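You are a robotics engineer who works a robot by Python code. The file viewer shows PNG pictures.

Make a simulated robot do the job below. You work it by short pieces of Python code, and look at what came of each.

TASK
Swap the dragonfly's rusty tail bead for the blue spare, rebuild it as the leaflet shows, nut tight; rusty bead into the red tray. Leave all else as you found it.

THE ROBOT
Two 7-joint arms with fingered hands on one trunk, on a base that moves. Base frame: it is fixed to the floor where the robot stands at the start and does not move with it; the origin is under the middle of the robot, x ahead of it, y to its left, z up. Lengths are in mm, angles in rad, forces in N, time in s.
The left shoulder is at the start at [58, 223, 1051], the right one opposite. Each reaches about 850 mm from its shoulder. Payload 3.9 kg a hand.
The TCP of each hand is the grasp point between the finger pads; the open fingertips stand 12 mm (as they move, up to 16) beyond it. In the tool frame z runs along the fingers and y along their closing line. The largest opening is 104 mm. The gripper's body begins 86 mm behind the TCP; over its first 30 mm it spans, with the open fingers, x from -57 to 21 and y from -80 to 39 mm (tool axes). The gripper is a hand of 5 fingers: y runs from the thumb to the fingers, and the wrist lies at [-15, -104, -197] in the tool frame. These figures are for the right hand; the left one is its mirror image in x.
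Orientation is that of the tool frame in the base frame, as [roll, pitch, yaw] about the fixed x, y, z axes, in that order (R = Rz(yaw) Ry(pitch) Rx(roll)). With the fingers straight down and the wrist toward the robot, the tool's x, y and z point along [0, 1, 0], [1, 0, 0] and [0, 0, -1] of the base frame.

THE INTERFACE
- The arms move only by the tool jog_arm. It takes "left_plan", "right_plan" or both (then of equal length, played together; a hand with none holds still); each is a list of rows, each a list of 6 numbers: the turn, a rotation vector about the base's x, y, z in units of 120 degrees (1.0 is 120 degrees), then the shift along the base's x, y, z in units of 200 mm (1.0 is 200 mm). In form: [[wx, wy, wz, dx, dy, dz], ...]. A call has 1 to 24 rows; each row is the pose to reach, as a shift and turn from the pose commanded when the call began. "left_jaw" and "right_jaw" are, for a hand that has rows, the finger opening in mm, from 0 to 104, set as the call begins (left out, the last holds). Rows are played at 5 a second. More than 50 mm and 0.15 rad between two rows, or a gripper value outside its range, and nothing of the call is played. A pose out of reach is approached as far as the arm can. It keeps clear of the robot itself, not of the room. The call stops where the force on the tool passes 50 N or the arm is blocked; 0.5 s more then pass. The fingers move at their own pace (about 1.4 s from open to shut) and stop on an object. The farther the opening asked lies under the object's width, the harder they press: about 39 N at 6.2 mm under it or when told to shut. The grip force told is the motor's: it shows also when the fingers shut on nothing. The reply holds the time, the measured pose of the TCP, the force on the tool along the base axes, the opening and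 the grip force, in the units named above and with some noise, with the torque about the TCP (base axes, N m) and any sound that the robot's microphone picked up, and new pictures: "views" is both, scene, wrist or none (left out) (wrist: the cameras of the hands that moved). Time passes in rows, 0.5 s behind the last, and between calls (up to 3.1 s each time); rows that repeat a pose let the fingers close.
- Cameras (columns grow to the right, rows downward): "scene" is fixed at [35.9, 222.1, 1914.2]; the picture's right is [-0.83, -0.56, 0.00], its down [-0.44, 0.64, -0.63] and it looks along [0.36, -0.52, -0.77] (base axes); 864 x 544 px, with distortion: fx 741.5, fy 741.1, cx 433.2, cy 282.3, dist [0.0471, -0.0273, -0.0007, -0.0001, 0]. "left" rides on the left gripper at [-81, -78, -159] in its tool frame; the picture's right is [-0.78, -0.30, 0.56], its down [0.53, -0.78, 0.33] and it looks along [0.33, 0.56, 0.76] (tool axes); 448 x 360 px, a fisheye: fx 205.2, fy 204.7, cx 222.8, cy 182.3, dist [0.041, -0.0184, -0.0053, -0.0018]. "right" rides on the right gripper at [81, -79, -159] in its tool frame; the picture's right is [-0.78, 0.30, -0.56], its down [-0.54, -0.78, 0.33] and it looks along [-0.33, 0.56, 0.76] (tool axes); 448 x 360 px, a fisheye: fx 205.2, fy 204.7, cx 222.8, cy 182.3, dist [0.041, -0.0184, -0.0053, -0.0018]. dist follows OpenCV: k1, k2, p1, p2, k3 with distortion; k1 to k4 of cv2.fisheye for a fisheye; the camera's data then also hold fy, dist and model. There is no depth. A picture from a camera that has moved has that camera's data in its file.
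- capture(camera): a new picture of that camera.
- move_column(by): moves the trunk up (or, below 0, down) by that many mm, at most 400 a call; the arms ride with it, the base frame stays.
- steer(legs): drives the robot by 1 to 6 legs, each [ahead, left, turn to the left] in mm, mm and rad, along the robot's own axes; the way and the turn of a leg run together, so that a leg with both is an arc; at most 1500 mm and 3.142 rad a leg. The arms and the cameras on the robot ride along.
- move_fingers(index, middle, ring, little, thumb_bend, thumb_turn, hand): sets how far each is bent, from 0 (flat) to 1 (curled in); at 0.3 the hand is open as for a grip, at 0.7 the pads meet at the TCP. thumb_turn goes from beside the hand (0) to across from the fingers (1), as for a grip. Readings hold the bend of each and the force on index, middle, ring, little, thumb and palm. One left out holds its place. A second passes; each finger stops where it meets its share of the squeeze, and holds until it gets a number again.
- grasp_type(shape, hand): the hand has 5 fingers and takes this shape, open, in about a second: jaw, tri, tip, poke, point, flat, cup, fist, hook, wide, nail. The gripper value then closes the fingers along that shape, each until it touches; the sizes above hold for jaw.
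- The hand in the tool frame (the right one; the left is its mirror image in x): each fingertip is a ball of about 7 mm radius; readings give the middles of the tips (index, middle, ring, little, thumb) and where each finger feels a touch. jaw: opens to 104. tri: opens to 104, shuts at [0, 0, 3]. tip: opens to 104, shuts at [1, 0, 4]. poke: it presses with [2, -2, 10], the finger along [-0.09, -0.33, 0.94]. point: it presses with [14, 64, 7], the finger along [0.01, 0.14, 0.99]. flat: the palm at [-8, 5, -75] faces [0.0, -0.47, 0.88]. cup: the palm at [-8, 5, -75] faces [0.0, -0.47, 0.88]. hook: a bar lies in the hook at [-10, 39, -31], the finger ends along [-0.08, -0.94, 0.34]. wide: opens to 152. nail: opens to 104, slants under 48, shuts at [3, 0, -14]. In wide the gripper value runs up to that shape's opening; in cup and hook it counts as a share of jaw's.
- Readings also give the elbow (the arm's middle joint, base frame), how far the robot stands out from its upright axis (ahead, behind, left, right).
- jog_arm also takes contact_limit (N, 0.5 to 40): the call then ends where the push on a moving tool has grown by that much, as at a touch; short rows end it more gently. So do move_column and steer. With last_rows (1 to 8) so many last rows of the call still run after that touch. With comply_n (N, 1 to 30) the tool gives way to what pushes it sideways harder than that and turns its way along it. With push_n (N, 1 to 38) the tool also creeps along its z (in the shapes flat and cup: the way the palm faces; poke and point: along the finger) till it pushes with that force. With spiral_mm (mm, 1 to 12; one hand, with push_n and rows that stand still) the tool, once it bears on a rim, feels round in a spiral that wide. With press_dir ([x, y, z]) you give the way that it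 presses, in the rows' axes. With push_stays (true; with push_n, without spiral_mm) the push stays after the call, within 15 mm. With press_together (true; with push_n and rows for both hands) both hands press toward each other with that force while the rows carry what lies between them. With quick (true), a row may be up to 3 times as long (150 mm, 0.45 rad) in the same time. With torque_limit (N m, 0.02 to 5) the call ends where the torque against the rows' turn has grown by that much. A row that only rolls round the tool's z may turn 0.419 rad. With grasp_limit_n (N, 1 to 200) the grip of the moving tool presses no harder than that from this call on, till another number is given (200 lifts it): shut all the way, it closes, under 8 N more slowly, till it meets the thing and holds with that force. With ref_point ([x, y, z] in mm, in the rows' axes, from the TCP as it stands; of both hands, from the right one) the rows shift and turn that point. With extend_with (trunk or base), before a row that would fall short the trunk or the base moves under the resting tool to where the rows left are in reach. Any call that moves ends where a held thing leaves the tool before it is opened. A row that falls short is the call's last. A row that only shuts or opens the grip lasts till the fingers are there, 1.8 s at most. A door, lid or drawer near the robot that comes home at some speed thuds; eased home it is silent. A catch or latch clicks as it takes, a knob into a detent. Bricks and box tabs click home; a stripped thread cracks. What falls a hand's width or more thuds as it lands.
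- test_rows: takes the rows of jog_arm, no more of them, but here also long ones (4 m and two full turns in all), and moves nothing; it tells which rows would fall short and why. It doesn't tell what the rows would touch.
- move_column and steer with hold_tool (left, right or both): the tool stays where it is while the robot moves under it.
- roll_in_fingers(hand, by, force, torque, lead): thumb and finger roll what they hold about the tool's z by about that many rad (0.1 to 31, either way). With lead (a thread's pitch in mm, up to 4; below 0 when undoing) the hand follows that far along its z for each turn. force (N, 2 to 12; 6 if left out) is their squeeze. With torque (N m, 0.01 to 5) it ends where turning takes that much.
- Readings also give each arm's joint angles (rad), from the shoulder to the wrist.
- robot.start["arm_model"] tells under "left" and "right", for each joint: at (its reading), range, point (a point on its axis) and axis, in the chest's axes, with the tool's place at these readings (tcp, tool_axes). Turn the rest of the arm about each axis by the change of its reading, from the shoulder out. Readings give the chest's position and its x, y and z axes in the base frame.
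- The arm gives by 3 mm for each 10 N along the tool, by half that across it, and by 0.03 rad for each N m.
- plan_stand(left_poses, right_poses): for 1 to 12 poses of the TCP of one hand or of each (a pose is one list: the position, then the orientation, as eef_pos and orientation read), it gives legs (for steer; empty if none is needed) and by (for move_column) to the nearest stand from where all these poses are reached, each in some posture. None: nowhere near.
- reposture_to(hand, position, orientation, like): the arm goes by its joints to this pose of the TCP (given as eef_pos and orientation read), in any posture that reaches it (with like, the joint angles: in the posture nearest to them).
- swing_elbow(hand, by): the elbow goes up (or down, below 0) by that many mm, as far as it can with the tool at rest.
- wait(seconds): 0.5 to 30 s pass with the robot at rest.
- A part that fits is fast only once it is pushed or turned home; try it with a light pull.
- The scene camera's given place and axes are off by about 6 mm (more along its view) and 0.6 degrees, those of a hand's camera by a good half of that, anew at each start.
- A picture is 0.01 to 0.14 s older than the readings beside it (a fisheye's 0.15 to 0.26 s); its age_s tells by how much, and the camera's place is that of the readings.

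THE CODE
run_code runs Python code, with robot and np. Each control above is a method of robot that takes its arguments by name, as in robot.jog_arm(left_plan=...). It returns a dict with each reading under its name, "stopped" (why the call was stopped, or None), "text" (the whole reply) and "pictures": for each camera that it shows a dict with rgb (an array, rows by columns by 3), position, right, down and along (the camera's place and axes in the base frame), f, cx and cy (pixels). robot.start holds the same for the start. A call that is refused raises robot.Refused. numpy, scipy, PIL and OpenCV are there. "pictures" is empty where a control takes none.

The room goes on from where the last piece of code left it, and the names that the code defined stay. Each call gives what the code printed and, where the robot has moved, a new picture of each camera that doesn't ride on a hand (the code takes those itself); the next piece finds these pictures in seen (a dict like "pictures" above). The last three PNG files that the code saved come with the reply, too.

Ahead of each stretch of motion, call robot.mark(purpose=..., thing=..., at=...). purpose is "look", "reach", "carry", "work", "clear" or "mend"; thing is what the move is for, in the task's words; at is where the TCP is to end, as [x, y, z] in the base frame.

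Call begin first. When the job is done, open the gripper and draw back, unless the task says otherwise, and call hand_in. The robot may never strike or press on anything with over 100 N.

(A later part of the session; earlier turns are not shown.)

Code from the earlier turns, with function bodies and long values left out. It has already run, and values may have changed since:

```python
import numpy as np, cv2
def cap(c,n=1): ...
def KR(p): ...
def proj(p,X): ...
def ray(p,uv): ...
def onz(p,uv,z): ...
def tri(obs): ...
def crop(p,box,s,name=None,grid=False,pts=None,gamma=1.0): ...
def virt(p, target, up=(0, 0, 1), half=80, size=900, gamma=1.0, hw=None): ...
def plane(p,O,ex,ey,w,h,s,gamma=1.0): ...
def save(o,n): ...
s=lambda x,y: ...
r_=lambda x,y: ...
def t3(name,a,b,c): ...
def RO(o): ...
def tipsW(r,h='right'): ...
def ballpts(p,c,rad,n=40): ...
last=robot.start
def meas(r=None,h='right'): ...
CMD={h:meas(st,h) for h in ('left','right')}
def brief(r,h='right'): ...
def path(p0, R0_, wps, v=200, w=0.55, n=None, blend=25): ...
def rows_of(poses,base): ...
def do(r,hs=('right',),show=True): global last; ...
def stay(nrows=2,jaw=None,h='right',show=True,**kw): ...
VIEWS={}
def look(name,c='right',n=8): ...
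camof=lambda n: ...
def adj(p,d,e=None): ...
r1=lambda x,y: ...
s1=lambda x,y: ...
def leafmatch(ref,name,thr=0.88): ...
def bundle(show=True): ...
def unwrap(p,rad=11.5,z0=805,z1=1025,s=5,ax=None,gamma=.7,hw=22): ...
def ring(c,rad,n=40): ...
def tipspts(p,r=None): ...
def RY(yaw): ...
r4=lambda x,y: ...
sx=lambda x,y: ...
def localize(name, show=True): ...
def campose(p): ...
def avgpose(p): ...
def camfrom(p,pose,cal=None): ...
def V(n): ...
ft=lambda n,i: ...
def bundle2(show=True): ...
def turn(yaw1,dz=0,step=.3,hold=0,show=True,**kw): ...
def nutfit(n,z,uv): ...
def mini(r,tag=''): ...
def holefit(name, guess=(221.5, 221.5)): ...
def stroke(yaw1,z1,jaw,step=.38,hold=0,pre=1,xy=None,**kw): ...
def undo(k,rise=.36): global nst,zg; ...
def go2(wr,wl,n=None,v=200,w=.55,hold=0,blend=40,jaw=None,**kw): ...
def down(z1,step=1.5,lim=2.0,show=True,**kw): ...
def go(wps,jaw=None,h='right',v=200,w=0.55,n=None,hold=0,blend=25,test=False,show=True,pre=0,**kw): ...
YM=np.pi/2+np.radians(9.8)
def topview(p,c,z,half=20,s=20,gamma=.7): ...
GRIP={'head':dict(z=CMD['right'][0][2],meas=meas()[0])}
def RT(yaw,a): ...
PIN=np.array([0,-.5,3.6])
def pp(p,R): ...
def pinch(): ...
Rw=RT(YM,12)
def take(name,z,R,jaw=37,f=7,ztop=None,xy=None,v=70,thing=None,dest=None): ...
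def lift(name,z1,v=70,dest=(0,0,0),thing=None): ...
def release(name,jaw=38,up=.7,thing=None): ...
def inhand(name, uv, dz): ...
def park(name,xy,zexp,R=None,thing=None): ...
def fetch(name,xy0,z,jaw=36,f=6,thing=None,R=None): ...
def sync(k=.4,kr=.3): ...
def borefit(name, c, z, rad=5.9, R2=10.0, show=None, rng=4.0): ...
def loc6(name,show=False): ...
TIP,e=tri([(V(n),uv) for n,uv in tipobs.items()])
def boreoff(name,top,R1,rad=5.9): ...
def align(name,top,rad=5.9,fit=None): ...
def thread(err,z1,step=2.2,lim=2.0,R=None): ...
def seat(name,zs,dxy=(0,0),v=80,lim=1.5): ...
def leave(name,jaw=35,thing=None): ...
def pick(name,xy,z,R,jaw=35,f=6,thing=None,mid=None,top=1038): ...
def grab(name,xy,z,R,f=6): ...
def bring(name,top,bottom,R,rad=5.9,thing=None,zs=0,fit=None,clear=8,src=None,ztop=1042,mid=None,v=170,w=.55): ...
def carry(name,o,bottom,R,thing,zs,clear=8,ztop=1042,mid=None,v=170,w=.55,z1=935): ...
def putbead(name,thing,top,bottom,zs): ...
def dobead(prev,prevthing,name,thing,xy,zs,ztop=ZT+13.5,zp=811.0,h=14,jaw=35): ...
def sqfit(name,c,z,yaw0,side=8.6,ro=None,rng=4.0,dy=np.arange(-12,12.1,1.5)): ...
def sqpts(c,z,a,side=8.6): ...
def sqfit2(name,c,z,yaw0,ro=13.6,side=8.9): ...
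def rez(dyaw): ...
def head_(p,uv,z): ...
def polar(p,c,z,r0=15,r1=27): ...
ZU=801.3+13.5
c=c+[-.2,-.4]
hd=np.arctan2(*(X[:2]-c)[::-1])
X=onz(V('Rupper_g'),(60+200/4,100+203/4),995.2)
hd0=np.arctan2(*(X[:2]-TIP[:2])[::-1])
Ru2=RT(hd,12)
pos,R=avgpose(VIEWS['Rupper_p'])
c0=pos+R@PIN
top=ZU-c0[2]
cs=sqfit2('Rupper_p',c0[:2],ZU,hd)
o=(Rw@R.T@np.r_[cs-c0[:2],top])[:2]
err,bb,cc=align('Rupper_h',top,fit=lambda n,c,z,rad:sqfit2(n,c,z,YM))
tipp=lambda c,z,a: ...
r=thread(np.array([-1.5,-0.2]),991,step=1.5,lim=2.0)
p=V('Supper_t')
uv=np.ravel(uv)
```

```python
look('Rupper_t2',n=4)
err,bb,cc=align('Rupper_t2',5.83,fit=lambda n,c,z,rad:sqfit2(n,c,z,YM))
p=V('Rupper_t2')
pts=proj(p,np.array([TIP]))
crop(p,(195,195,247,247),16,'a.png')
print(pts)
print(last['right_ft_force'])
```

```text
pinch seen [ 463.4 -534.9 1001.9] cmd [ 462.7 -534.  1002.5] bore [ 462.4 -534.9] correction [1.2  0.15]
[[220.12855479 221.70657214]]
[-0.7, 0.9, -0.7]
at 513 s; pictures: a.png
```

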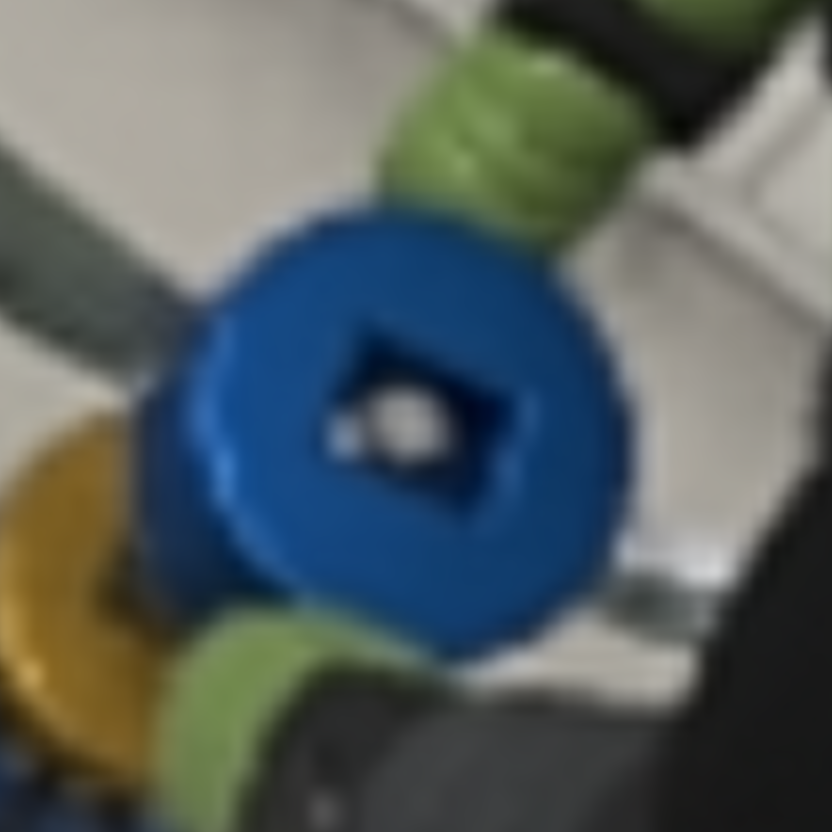

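```python
r=thread(np.array([0.7,0.1]),991,step=1.3,lim=2.2)
print(r['stopped'])
look('Rupper_t3')
crop(V('Rupper_t3'),(160,160,280,280),7,'a.png')
```

```text
thread t=514.6 stop=stopped in row 5 (right hand): the force on the tool changed by as much as was asked; the commanded pose now lies on the row's line, as far along as the tool got pos=[463.8, -535.8, 1002.8] yaw=1.743 meanF=None M=[0.02, 0.01, 0.03] gap=24.1 ff=5.8,7.2 tips=[-0.2, 18.7, 4.3],[0.2, -19.8, 2.5] cmdz=1002.8
   >> stopped in row 5 (right hand): the force on the tool changed by as much as was asked; the commanded pose now lies on the row's line, as far along as the tool got
   F [-1.2, 1.0, -1.5] pinch [ 463.4 -533.9  999.3]
stopped in row 5 (right hand): the force on the tool changed by as much as was asked; the commanded pose now lies on the row's line, as far along as the tool got
at 515 s; pictures: scene, a.png
```

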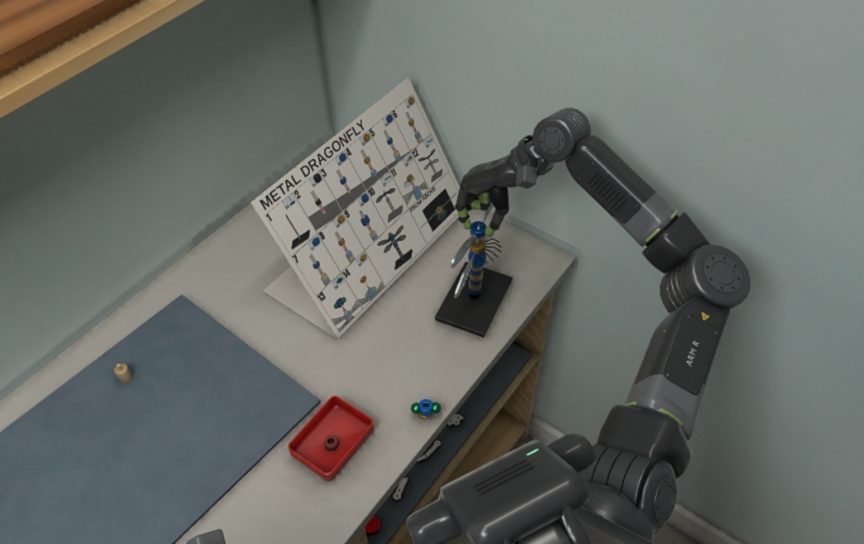

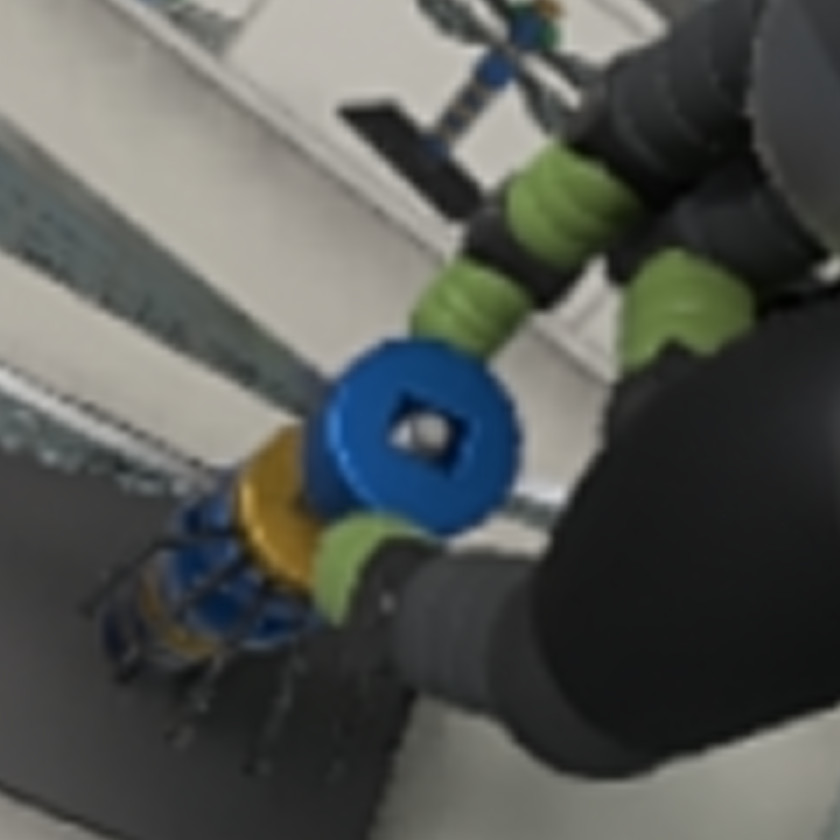

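```python
r=thread(np.array([-0.6,0.7]),988,step=1.5,lim=2.5)
print(r['stopped'])
look('Rupper_t4')
crop(V('Rupper_t4'),(160,160,280,280),7,'a.png')
```

```text
thread t=516.9 stop=None pos=[463.0, -535.5, 993.3] yaw=1.743 meanF=None M=[-0.05, 0.04, 0.03] gap=24.1 ff=6.2,6.9 tips=[-0.2, 18.7, 4.3],[0.2, -19.8, 2.5] cmdz=991.5
   F [-0.5, 0.0, -0.3] pinch [ 462.8 -533.2  988. ]
None
at 517 s; pictures: scene, a.png
```

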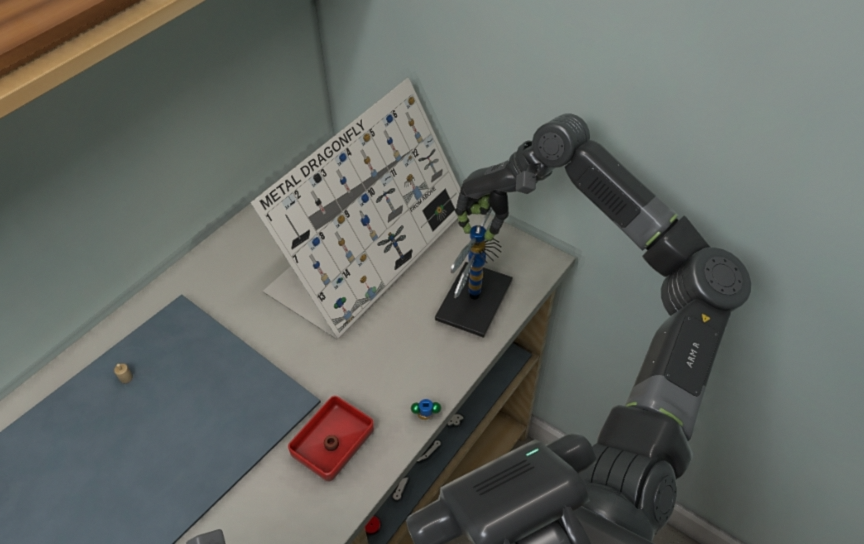

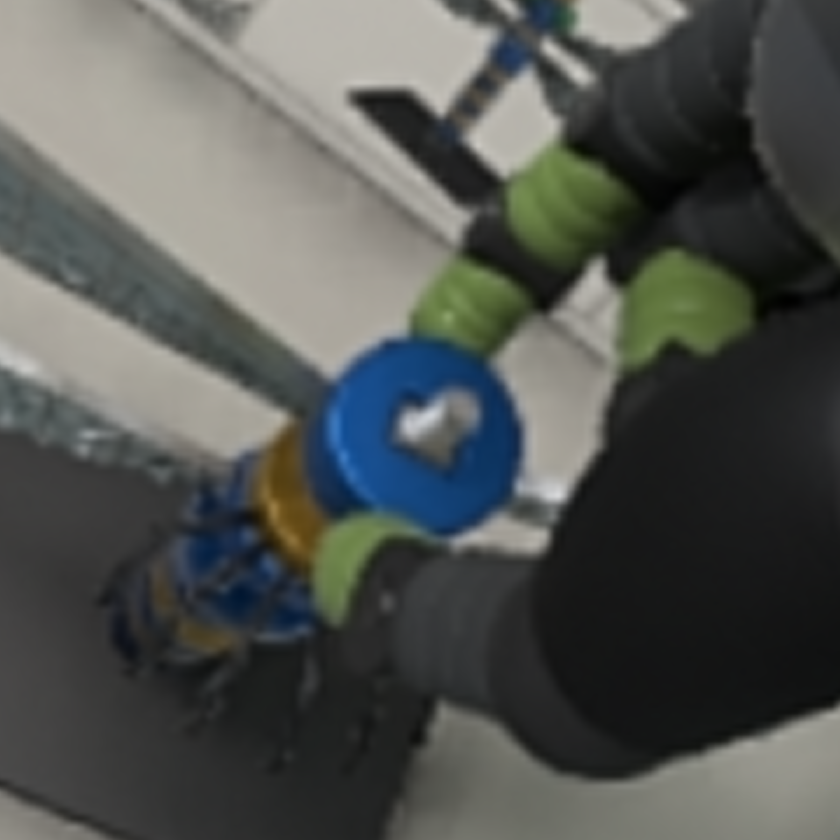

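```python
r=seat('upper',970.5,v=55,lim=2.0)
print(r['stopped'])
crop(V('Rupper_s'),(100,100,340,320),4,'a.png')
look('Supper_s','scene')
crop(V('Supper_s'),(400,170,560,350),5,'b.png')
```

```text
slid t=517.8 stop=None pos=[464.6, -534.3, 979.7] yaw=1.743 meanF=None M=[0.03, 0.01, 0.0] gap=23.6 ff=6.1,7.1 tips=[-0.2, 18.7, 4.3],[0.1, -19.1, 2.7] cmdz=979.0
   F [-0.6, 0.6, -0.5]
seat t=519.6 stop=stopped in row 6 (right hand): the force on the tool changed by as much as was asked; the commanded pose now lies on the row's line, as far along as the tool got pos=[464.3, -535.3, 977.1] yaw=1.743 meanF=None M=[0.03, -0.04, -0.01] gap=23.6 ff=6.4,7.2 tips=[-0.2, 18.7, 4.3],[0.1, -19.1, 2.7] cmdz=977.1
   >> stopped in row 6 (right hand): the force on the tool changed by as much as was asked; the commanded pose now lies on the row's line, as far along as the tool got
   F [-0.8, 0.0, 0.3] pinch [ 462.8 -533.2  973.6] expected 970.5
stopped in row 6 (right hand): the force on the tool changed by as much as was asked; the commanded pose now lies on the row's line, as far along as the tool got
at 520 s; pictures: scene, a.png, b.png
```

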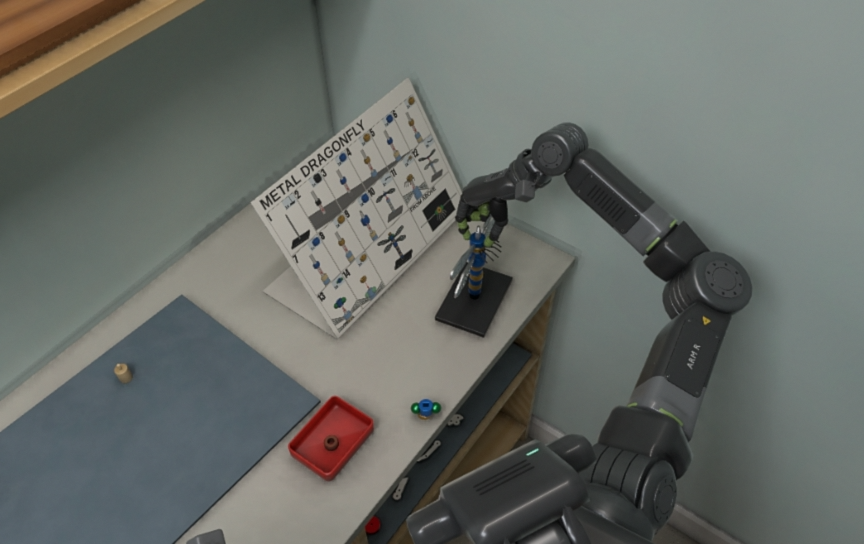

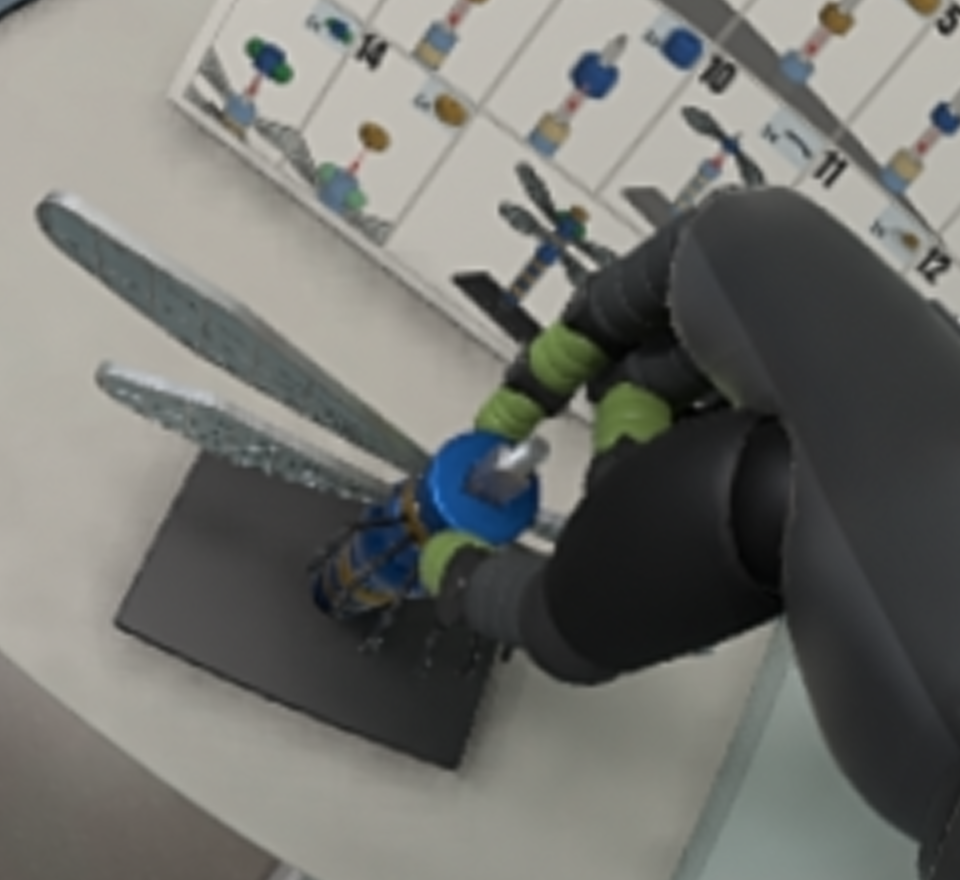

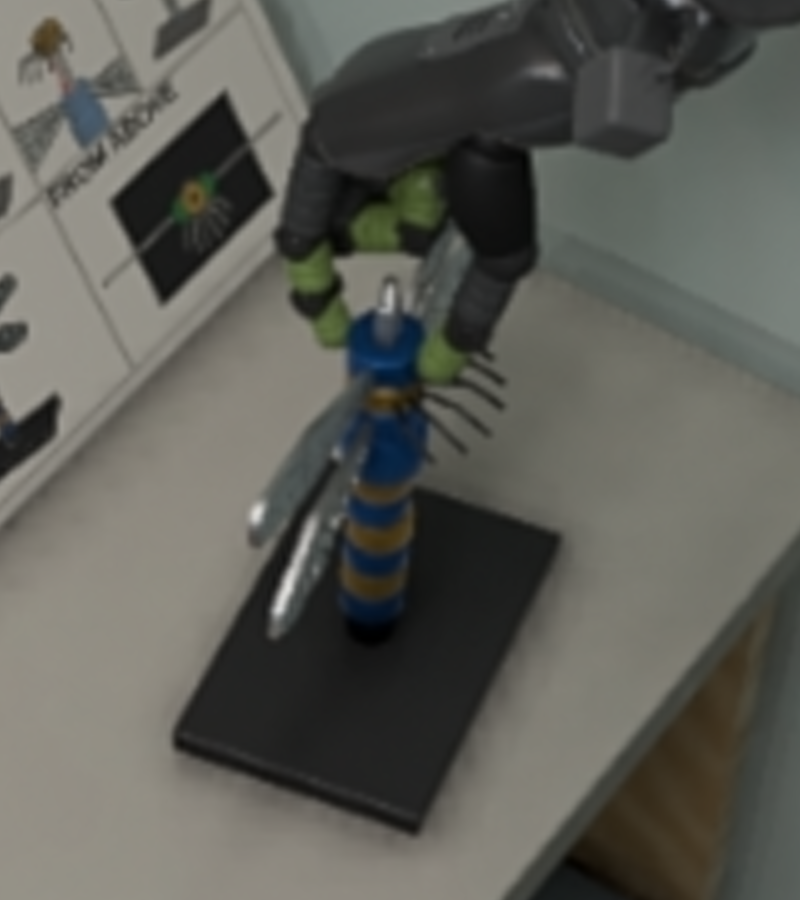

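```python
r=down(CMD['right'][0][2]-6,step=1.0,lim=2.6,show=False);mini(r,'seat2');print(r['right_ft_force'],pinch().round(1))
look('Rupper_s2');look('Supper_s2','scene')
pos,R=loc6('Rupper_s2');print((pos+R@PIN).round(1))
crop(V('Rupper_s2'),(100,100,340,320),4,'a.png')
crop(V('Supper_s2'),(400,170,560,350),5,'b.png')
```

```text
seat2 t=521.0 stop=stopped in row 4 (right hand): the force on the tool changed by as much as was asked; the commanded pose now lies on the row's line, as far along as the tool got pos=[464.2, -535.4, 976.8] yaw=1.743 meanF=None M=[-0.01, 0.04, -0.04] gap=23.5 ff=6.7,7.3 tips=[-0.2, 18.7, 4.3],[0.1, -19.1, 2.7] cmdz=976.8
   >> stopped in row 4 (right hand): the force on the tool changed by as much as was asked; the commanded pose now lies on the row's line, as far along as the tool got
[-1.2, -0.2, 2.1] [ 462.8 -533.2  973.3]
[ 463.1 -534.4  972.2]
at 521 s; pictures: scene, a.png, b.png
```

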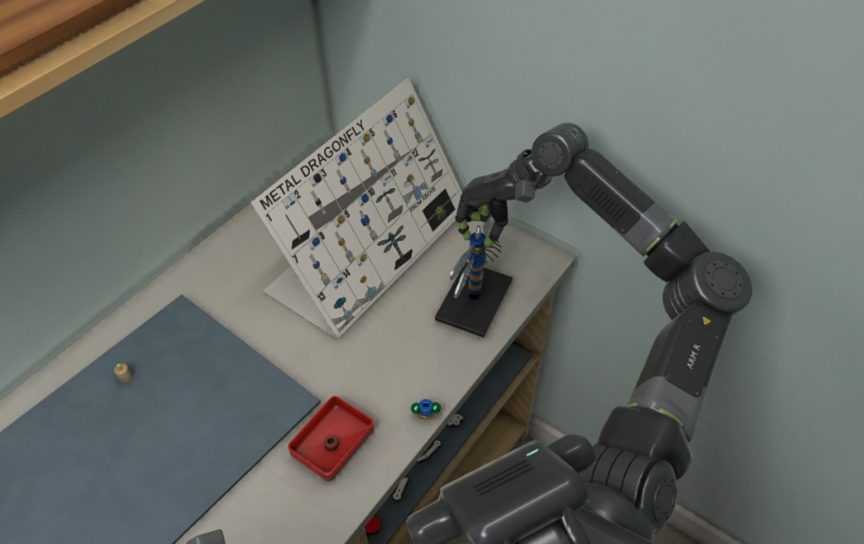

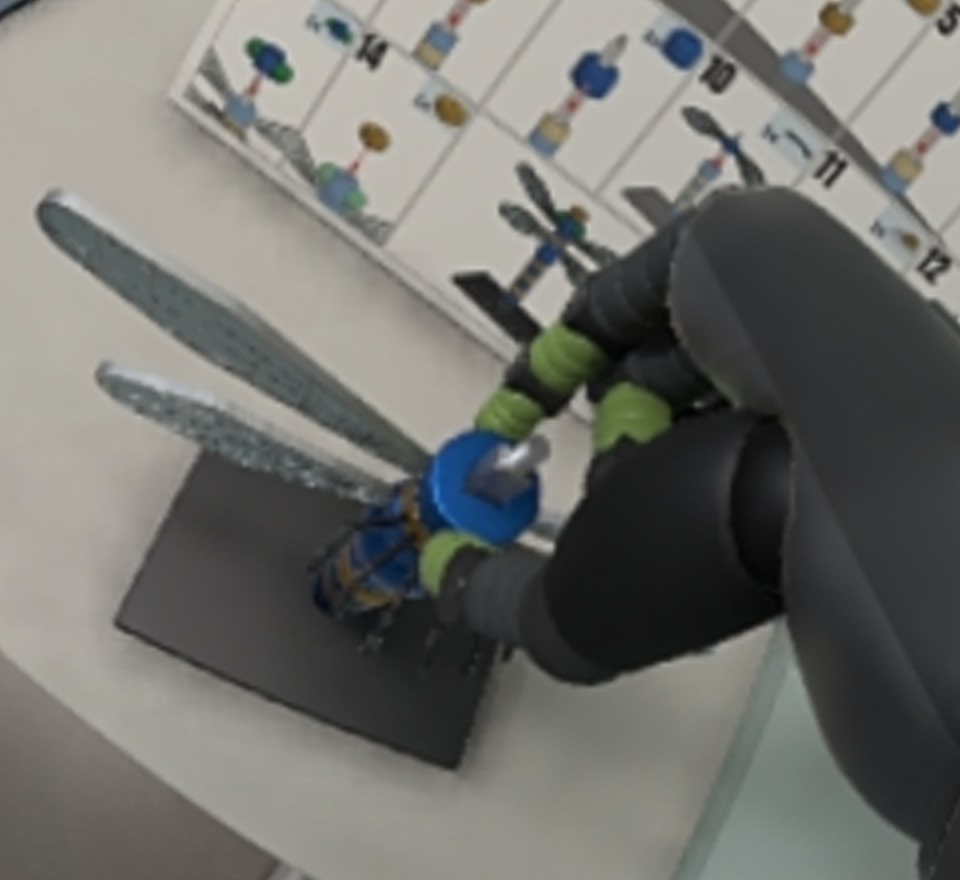

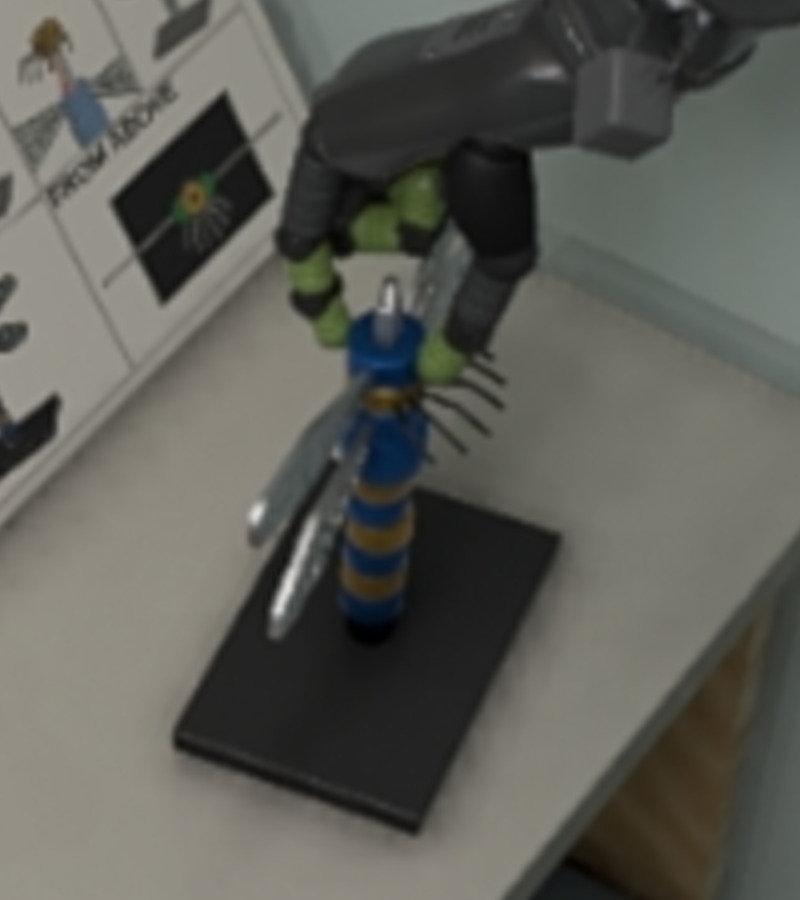

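```python
p=V('Supper_s2')
print('head by scene',onz(p,np.array([426.3,405.0]),832.3))
print(GRIP['head'])
leave('upper',jaw=38,thing='upper wings')
r=pick('head',np.array([400.5,-280.]),822.5,RY(0.6),jaw=38,thing='head',mid=[pp((440,-385,1040),RY(1.25))])
crop(V('Rhead_o'),(150,150,290,290),6,'a.png')
look('Shead_o','scene')
crop(V('Shead_o'),(400,170,560,350),5,'b.png')
```

```text
head by scene [ 399.66735473 -281.12761622  832.3       ]
{'z': np.float64(991.0), 'meas': array([ 464. , -532.8,  990.8]), 'zdown': np.float64(825.7), 'pose': (array([ 404.73101576, -280.95306364,  826.4       ]), array([[ 8.25335615e-01,  5.64642473e-01,  6.91487598e-17],
       [ 5.64642473e-01, -8.25335615e-01, -1.01074462e-16],
       [ 2.09287938e-32,  1.22464680e-16, -1.00000000e+00]]))}
over t=527.2 stop=None pos=[400.6, -281.1, 839.5] yaw=0.605 meanF=[-0.31, -0.03, -0.23] M=[0.03, 0.05, 0.01] gap=37.7 ff=0.0,0.0 tips=[-0.6, 25.5, 4.9],[0.0, -25.3, 3.1] cmdz=840.1
at 527 s; pictures: scene, a.png, b.png
```

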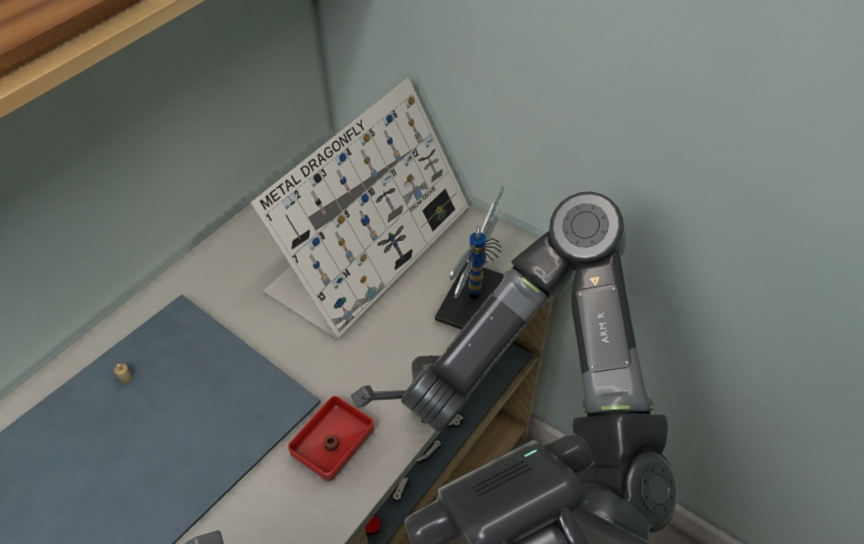

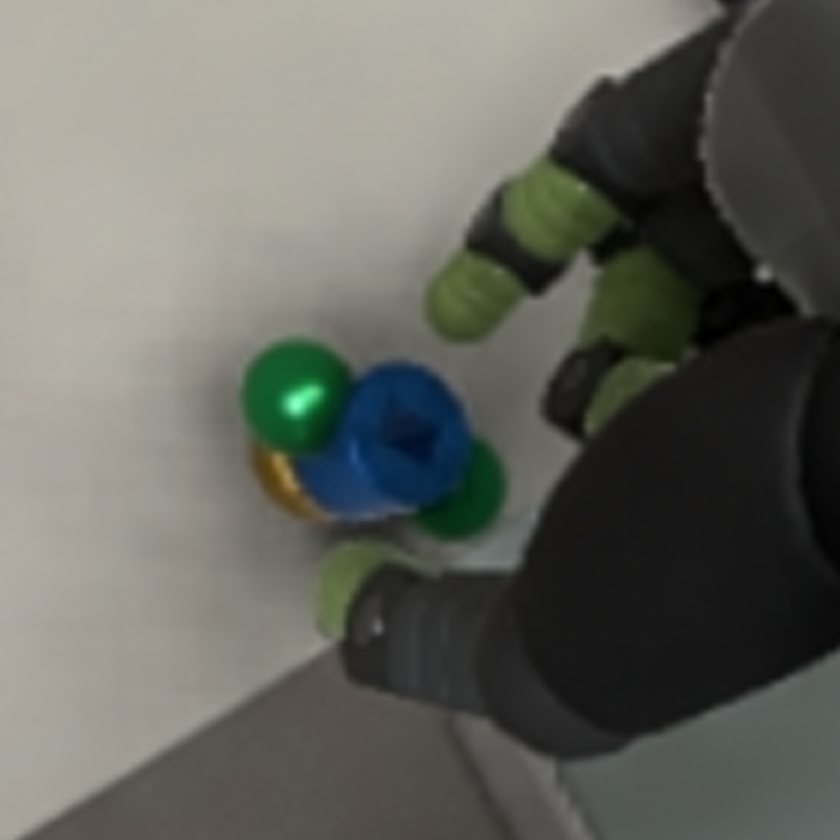

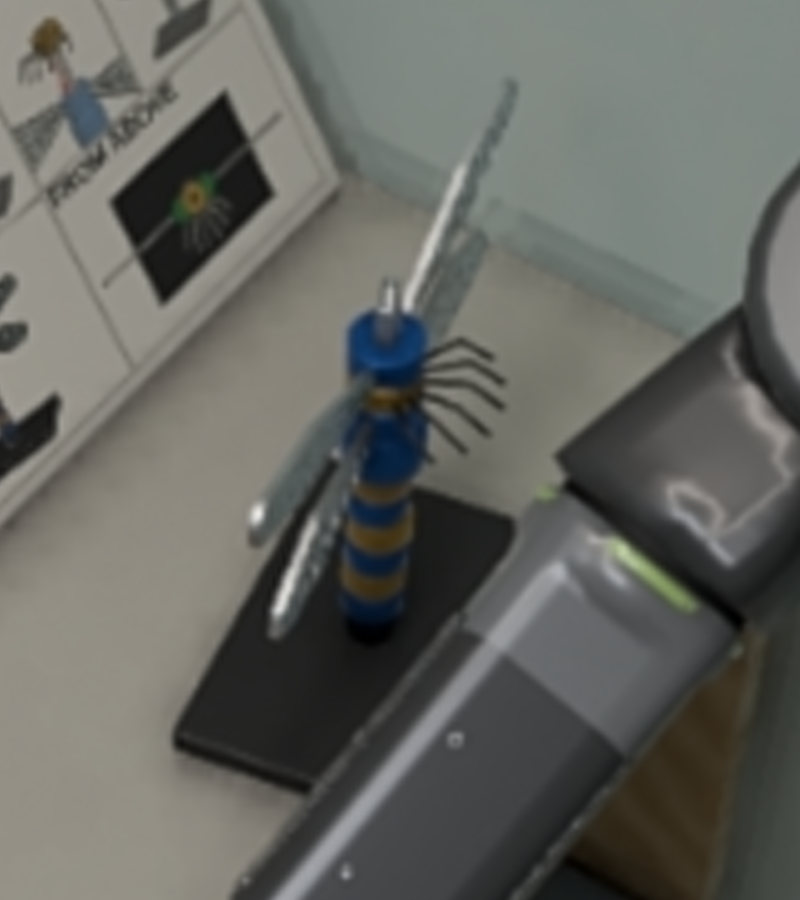

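```python
print([k for k in VIEWS])
pos,R=loc6('Rhead_o',show=True);c=pos+R@PIN;print('pinch seen',c.round(1),pinch().round(1))
b=sqfit('Rhead_o',np.array([400.5,-280.]),832.3,0.6,side=8.9)
print(b)
```

```text
['R0', 'R1', 'S1', 'L0', 'S0', 'R2', 'S2', 'R3', 'S3', 'R4', 'S4', 'R5', 'R6', 'R7', 'S7', 'R8', 'S8', 'R9', 'R10', 'S10', 'R11', 'R12', 'S12', 'R13', 'S13', 'R14', 'R15', 'Ra', 'Rb2', 'Rb3', 'Rb4', 'Rb5', 'Rb6', 'Rb7', 'Rb8', 'Rb9', 'Rb10', 'Rb11', 'R16', 'R17', 'S17', 'R18', 'R19', 'S19', 'R20', 'R21', 'S21', 'R22', 'R23', 'R24', 'R25', 'S25', 'Rupper_g', 'S26', 'Rupper_l', 'S27', 'R28', 'R29', 'S29', 'Rupper_r', 'R30', 'S30', 'Rlegs_g', 'Rlegs_l', 'S31', 'R32', 'Rlegs_r', 'R33', 'S33', 'Rlower_g', 'Rlower_l', 'S34', 'R35', 'S35', 'R36', 'S36', 'Rlower_r', 'S37', 'R38', 'S38', 'Rthorax_g', 'S39', 'Rthorax_l', 'Rthorax_d', 'S40', 'Rthorax_r', 'Rgold3_g', 'S41', 'Rgold3_l', 'Rgold3_d', 'Rgold3_r', 'Rblue2_g', 'S42', 'Rblue2_l', 'Rblue2_d', 'Rblue2_r', 'Rgold2_g', 'S43', 'Rgold2_l', 'Rgold2_d', 'Rgold2_r', 'Rrusty_g', 'S44', 'Rrusty_l', 'S45', 'Rrusty_d', 'Rrusty_r', 'R46', 'S46', 'Rspare_g', 'Rspare_h', 'S47', 'Rspare_t', 'Rspare_s', 'S48', 'Rgold2_o', 'Rgold2_p', 'Rgold2_h', 'Rgold2_t', 'Rgold2_s', 'S49', 'Rblue2_o', 'Rblue2_p', 'Rblue2_h', 'Rblue2_t', 'Rblue2_s', 'S50', 'Rgold3_o', 'Rgold3_p', 'Rgold3_h', 'Rgold3_t', 'Rgold3_s', 'S51', 'Rthorax_o', 'Rthorax_p', 'Rthorax_h', 'Rthorax_t', 'Rthorax_s', 'S52', 'Rlower_o', 'Rlower_p', 'Rlower_h', 'S53', 'Rlower_t', 'S54', 'Rlower_t2', 'Rlower_s', 'S55', 'Rlegs_o', 'S56', 'Rlegs_p', 'Rlegs_h', 'S57', 'Rlegs_t', 'Rlegs_s', 'Rupper_o', 'S58', 'Rupper_p', 'Rupper_h', 'S59', 'Rupper_t', 'Supper_t', 'Rupper_t2', 'Rupper_t3', 'Rupper_t4', 'Rupper_s', 'Supper_s', 'Rupper_s2', 'Supper_s2', 'Rhead_o', 'Shead_o']
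Rhead_o 42 shift [0.33 1.78 0.85] [-0.2 -0.9 -0.3] rms px 0.47
pinch seen [ 400.8 -278.8  836.2] [ 400.4 -280.3  836.2]
(array([ 400.9, -280.8]), np.float64(0.573820061220085))
at 527 s; pictures: none, as the robot has not moved
```

```python
from PIL import Image
def cr(n,box,s):
    return Image.fromarray(np.clip(V(n)['rgb'],0,255).astype(np.uint8)).crop(box).resize(((box[2]-box[0])*s,(box[3]-box[1])*s),Image.BICUBIC)
names=['S21','S25','S26','Shead_o']
box=(445,205,515,310)
ims=[cr(n,box,6) for n in names]
W=sum(i.width for i in ims);o=Image.new('RGB',(W,ims[0].height));x=0
for i in ims:o.paste(i,(x,0));x+=i.width
o.save('a.png')
names=['R21','R24','R25','Rupper_g','Rupper_s2','Rhead_o']
box=(170,170,270,270)
ims=[cr(n,box,5) for n in names]
o=Image.new('RGB',(1500,1000))
for k,i in enumerate(ims):o.paste(i,((k%3)*500,(k//3)*500))
o.save('b.png')
print(GRIP['upper'])
for n in names: print(n,np.round(avgpose(VIEWS[n])[0],1))
```

```text
{'z': 970.5, 'R': array([[-1.66490013e-01,  9.85407898e-01, -3.53885448e-02],
       [ 9.63874372e-01,  1.70209499e-01,  2.04877822e-01],
       [ 2.07911691e-01,  1.22464680e-16, -9.78147601e-01]]), 'meas': array([ 463.4, -536.2,  973.9]), 'cmd': (array([ 464.02010271, -535.05245541,  974.02133136]), array([[-1.66490013e-01,  9.85407898e-01, -3.53885448e-02],
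       [ 9.63874372e-01,  1.70209499e-01,  2.04877822e-01],
       [ 2.07911691e-01,  1.51002525e-16, -9.78147601e-01]])), 'touch': [[1.3, 13.3, 3.3], None, None, None, [1.6, -13.6, 3.2]], 'lcmd': (array([ 464.02010271, -535.05245541, 1031.52133136]), array([[-1.66490013e-01,  9.85407898e-01, -3.53885448e-02],
       [ 9.63874372e-01,  1.70209499e-01,  2.04877822e-01],
       [ 2.07911691e-01,  1.51002525e-16, -9.78147601e-01]])), 'pose': (array([ 567.3655075 , -310.82257504,  814.        ]), array([[ 1.66252953e-01,  9.85449730e-01,  3.53381561e-02],
       [ 9.63915289e-01, -1.69967143e-01,  2.04886520e-01],
       [ 2.07911691e-01,  2.21637386e-16, -9.78147601e-01]])), 'pmeas': array([ 567.6, -310.6,  813.3]), 'zpick': np.float64(809.2796199638258)}
R21 [ 463.1 -533.4 1031.9]
R24 [ 403.7 -280.9  826.4]
R25 [ 463.2 -535.1 1008.7]
Rupper_g [ 463.2 -535.1  973.5]
Rupper_s2 [ 463.9 -535.   976.1]
Rhead_o [ 400.8 -280.9  839. ]
at 527 s; pictures: a.png, b.png
```

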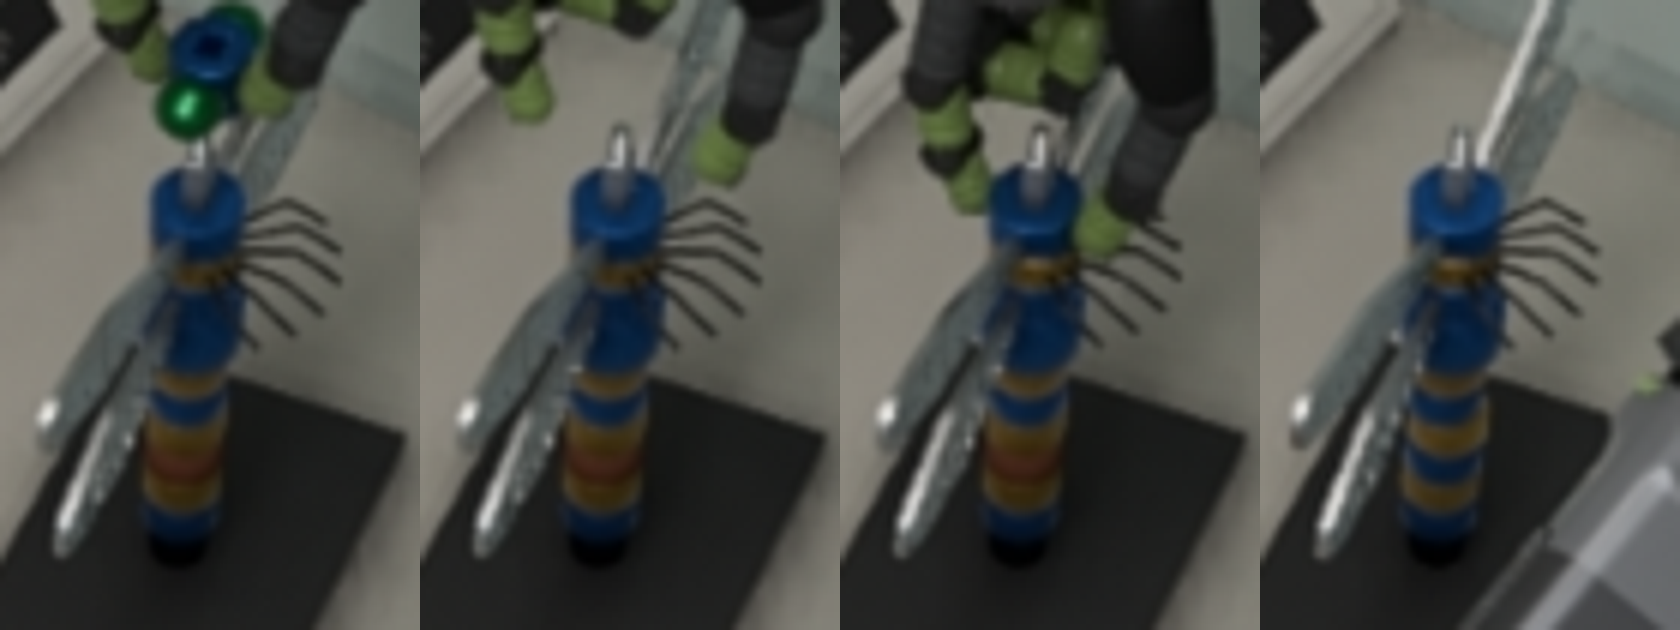

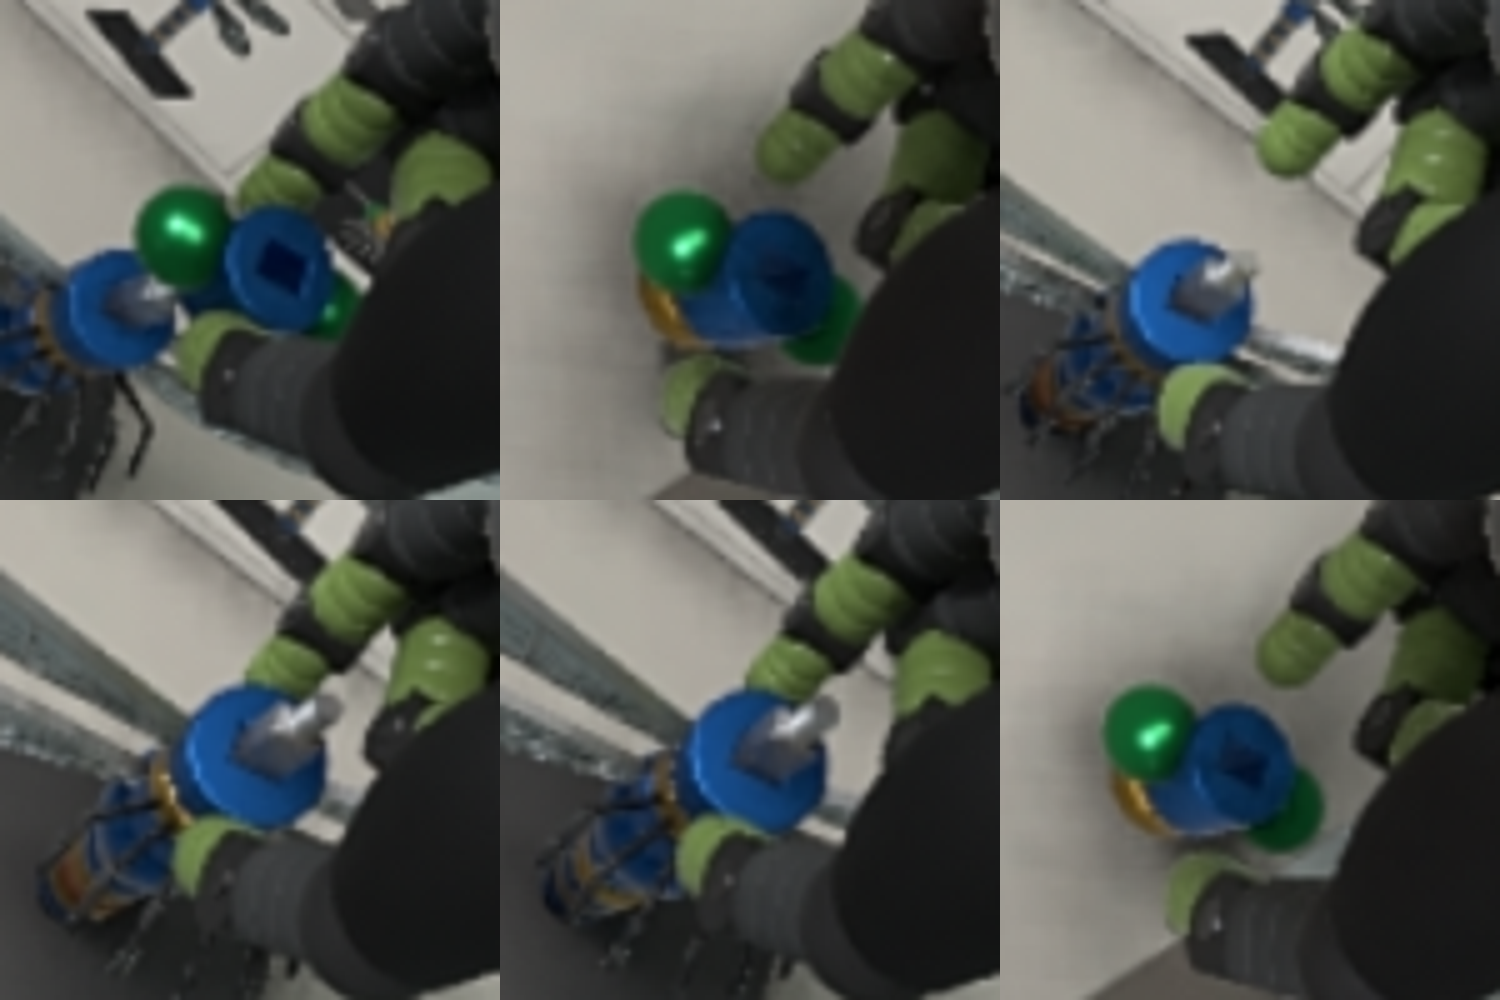

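```python
from PIL import ImageDraw
def tv(name,c,z,half=28,s=14,rings=(),sq=None,gamma=1.0):
    im=plane(V(name),(c[0]+half,c[1]+half,z),(0,-1,0),(-1,0,0),2*half,2*half,s,gamma)
    I=Image.fromarray(np.clip(im,0,255).astype(np.uint8));d=ImageDraw.Draw(I)
    f=lambda q:((half-(q[1]-c[1]))*s,(half-(q[0]-c[0]))*s)
    for cc_,rr in rings:
        for a in np.linspace(0,2*np.pi,48,endpoint=False):
            u,v=f(cc_+rr*np.array([np.cos(a),np.sin(a)]));d.ellipse((u-1,v-1,u+1,v+1),fill=(255,0,0))
    if sq is not None:
        cc_,a,sd=sq;P=[f(cc_+sd/np.sqrt(2)*np.array([np.cos(a+np.pi/4+k*np.pi/2),np.sin(a+np.pi/4+k*np.pi/2)])) for k in range(5)]
        d.line(P,fill=(255,255,0),width=1)
    return I
c0=np.array([400.9,-280.8])
tv('Rhead_o',c0,832.3,rings=[(c0,11)],sq=(c0,.574,8.9),gamma=.7).save('a.png')
```

```text
at 527 s; pictures: a.png
```

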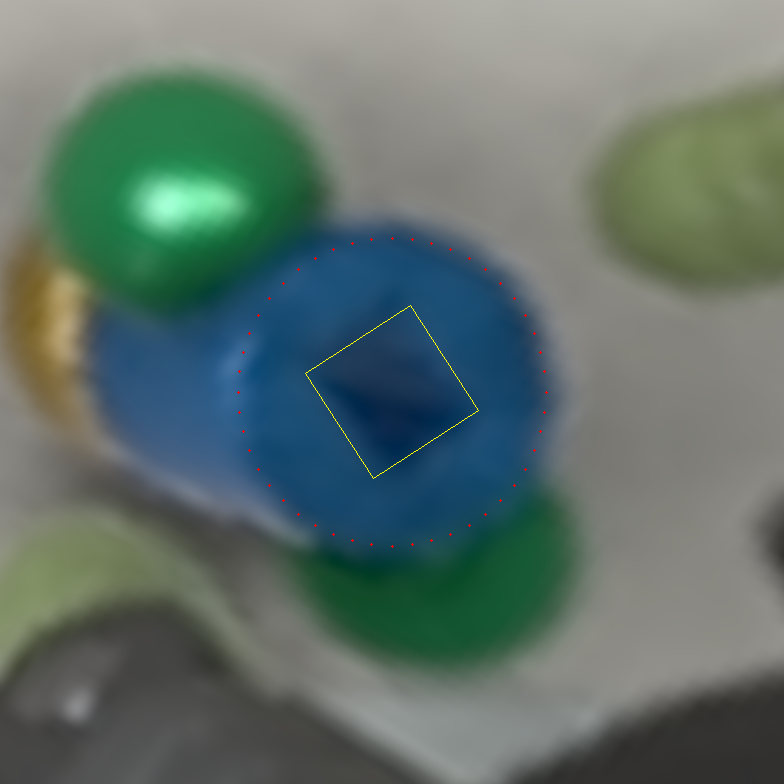

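```python
xy=pinch()[:2]+np.array([0.1,-1.5])
r=grab('head',xy,822.8,RY(0.6),f=6)
crop(V('Rhead_p'),(170,170,270,270),8,'a.png')
pos,R=loc6('Rhead_p',show=True);c=pos+R@PIN;print('pinch seen',c.round(1),pinch().round(1))
b=sqfit('Rhead_p',c[:2],832.3,0.6,side=8.9);print(b,b[0]-c[:2])
tv('Rhead_p',b[0],832.3,rings=[(b[0],11.5)],sq=(b[0],b[1],8.9),gamma=.7).save('b.png')
```

```text
low t=528.4 stop=None pos=[401.4, -282.7, 825.7] yaw=0.597 meanF=None M=[0.02, 0.04, 0.01] gap=37.7 ff=0.1,0.0 tips=[-0.6, 25.5, 4.9],[0.0, -25.3, 3.1] cmdz=826.4
grip t=530.4 stop=None pos=[401.5, -282.7, 825.6] yaw=0.593 meanF=[0.03, -0.19, -0.15] M=[-0.03, 0.02, 0.03] gap=19.1 ff=4.5,4.5 tips=[0.5, 16.2, 4.2],[0.3, -18.0, 2.9] cmdz=826.4
[[2.1, 10.1, 4.1], None, None, None, [2.1, -12.7, 3.0]]
Rhead_p 37 shift [-0.03  0.65  0.35] [-0.8 -0.3  0.4] rms px 0.52
pinch seen [ 401.6 -282.2  822.4] [ 400.5 -281.8  822.8]
(array([ 403.40736412, -280.18387623]), np.float64(0.8094395102393195)) [1.8 2. ]
at 530 s; pictures: scene, a.png, b.png
```

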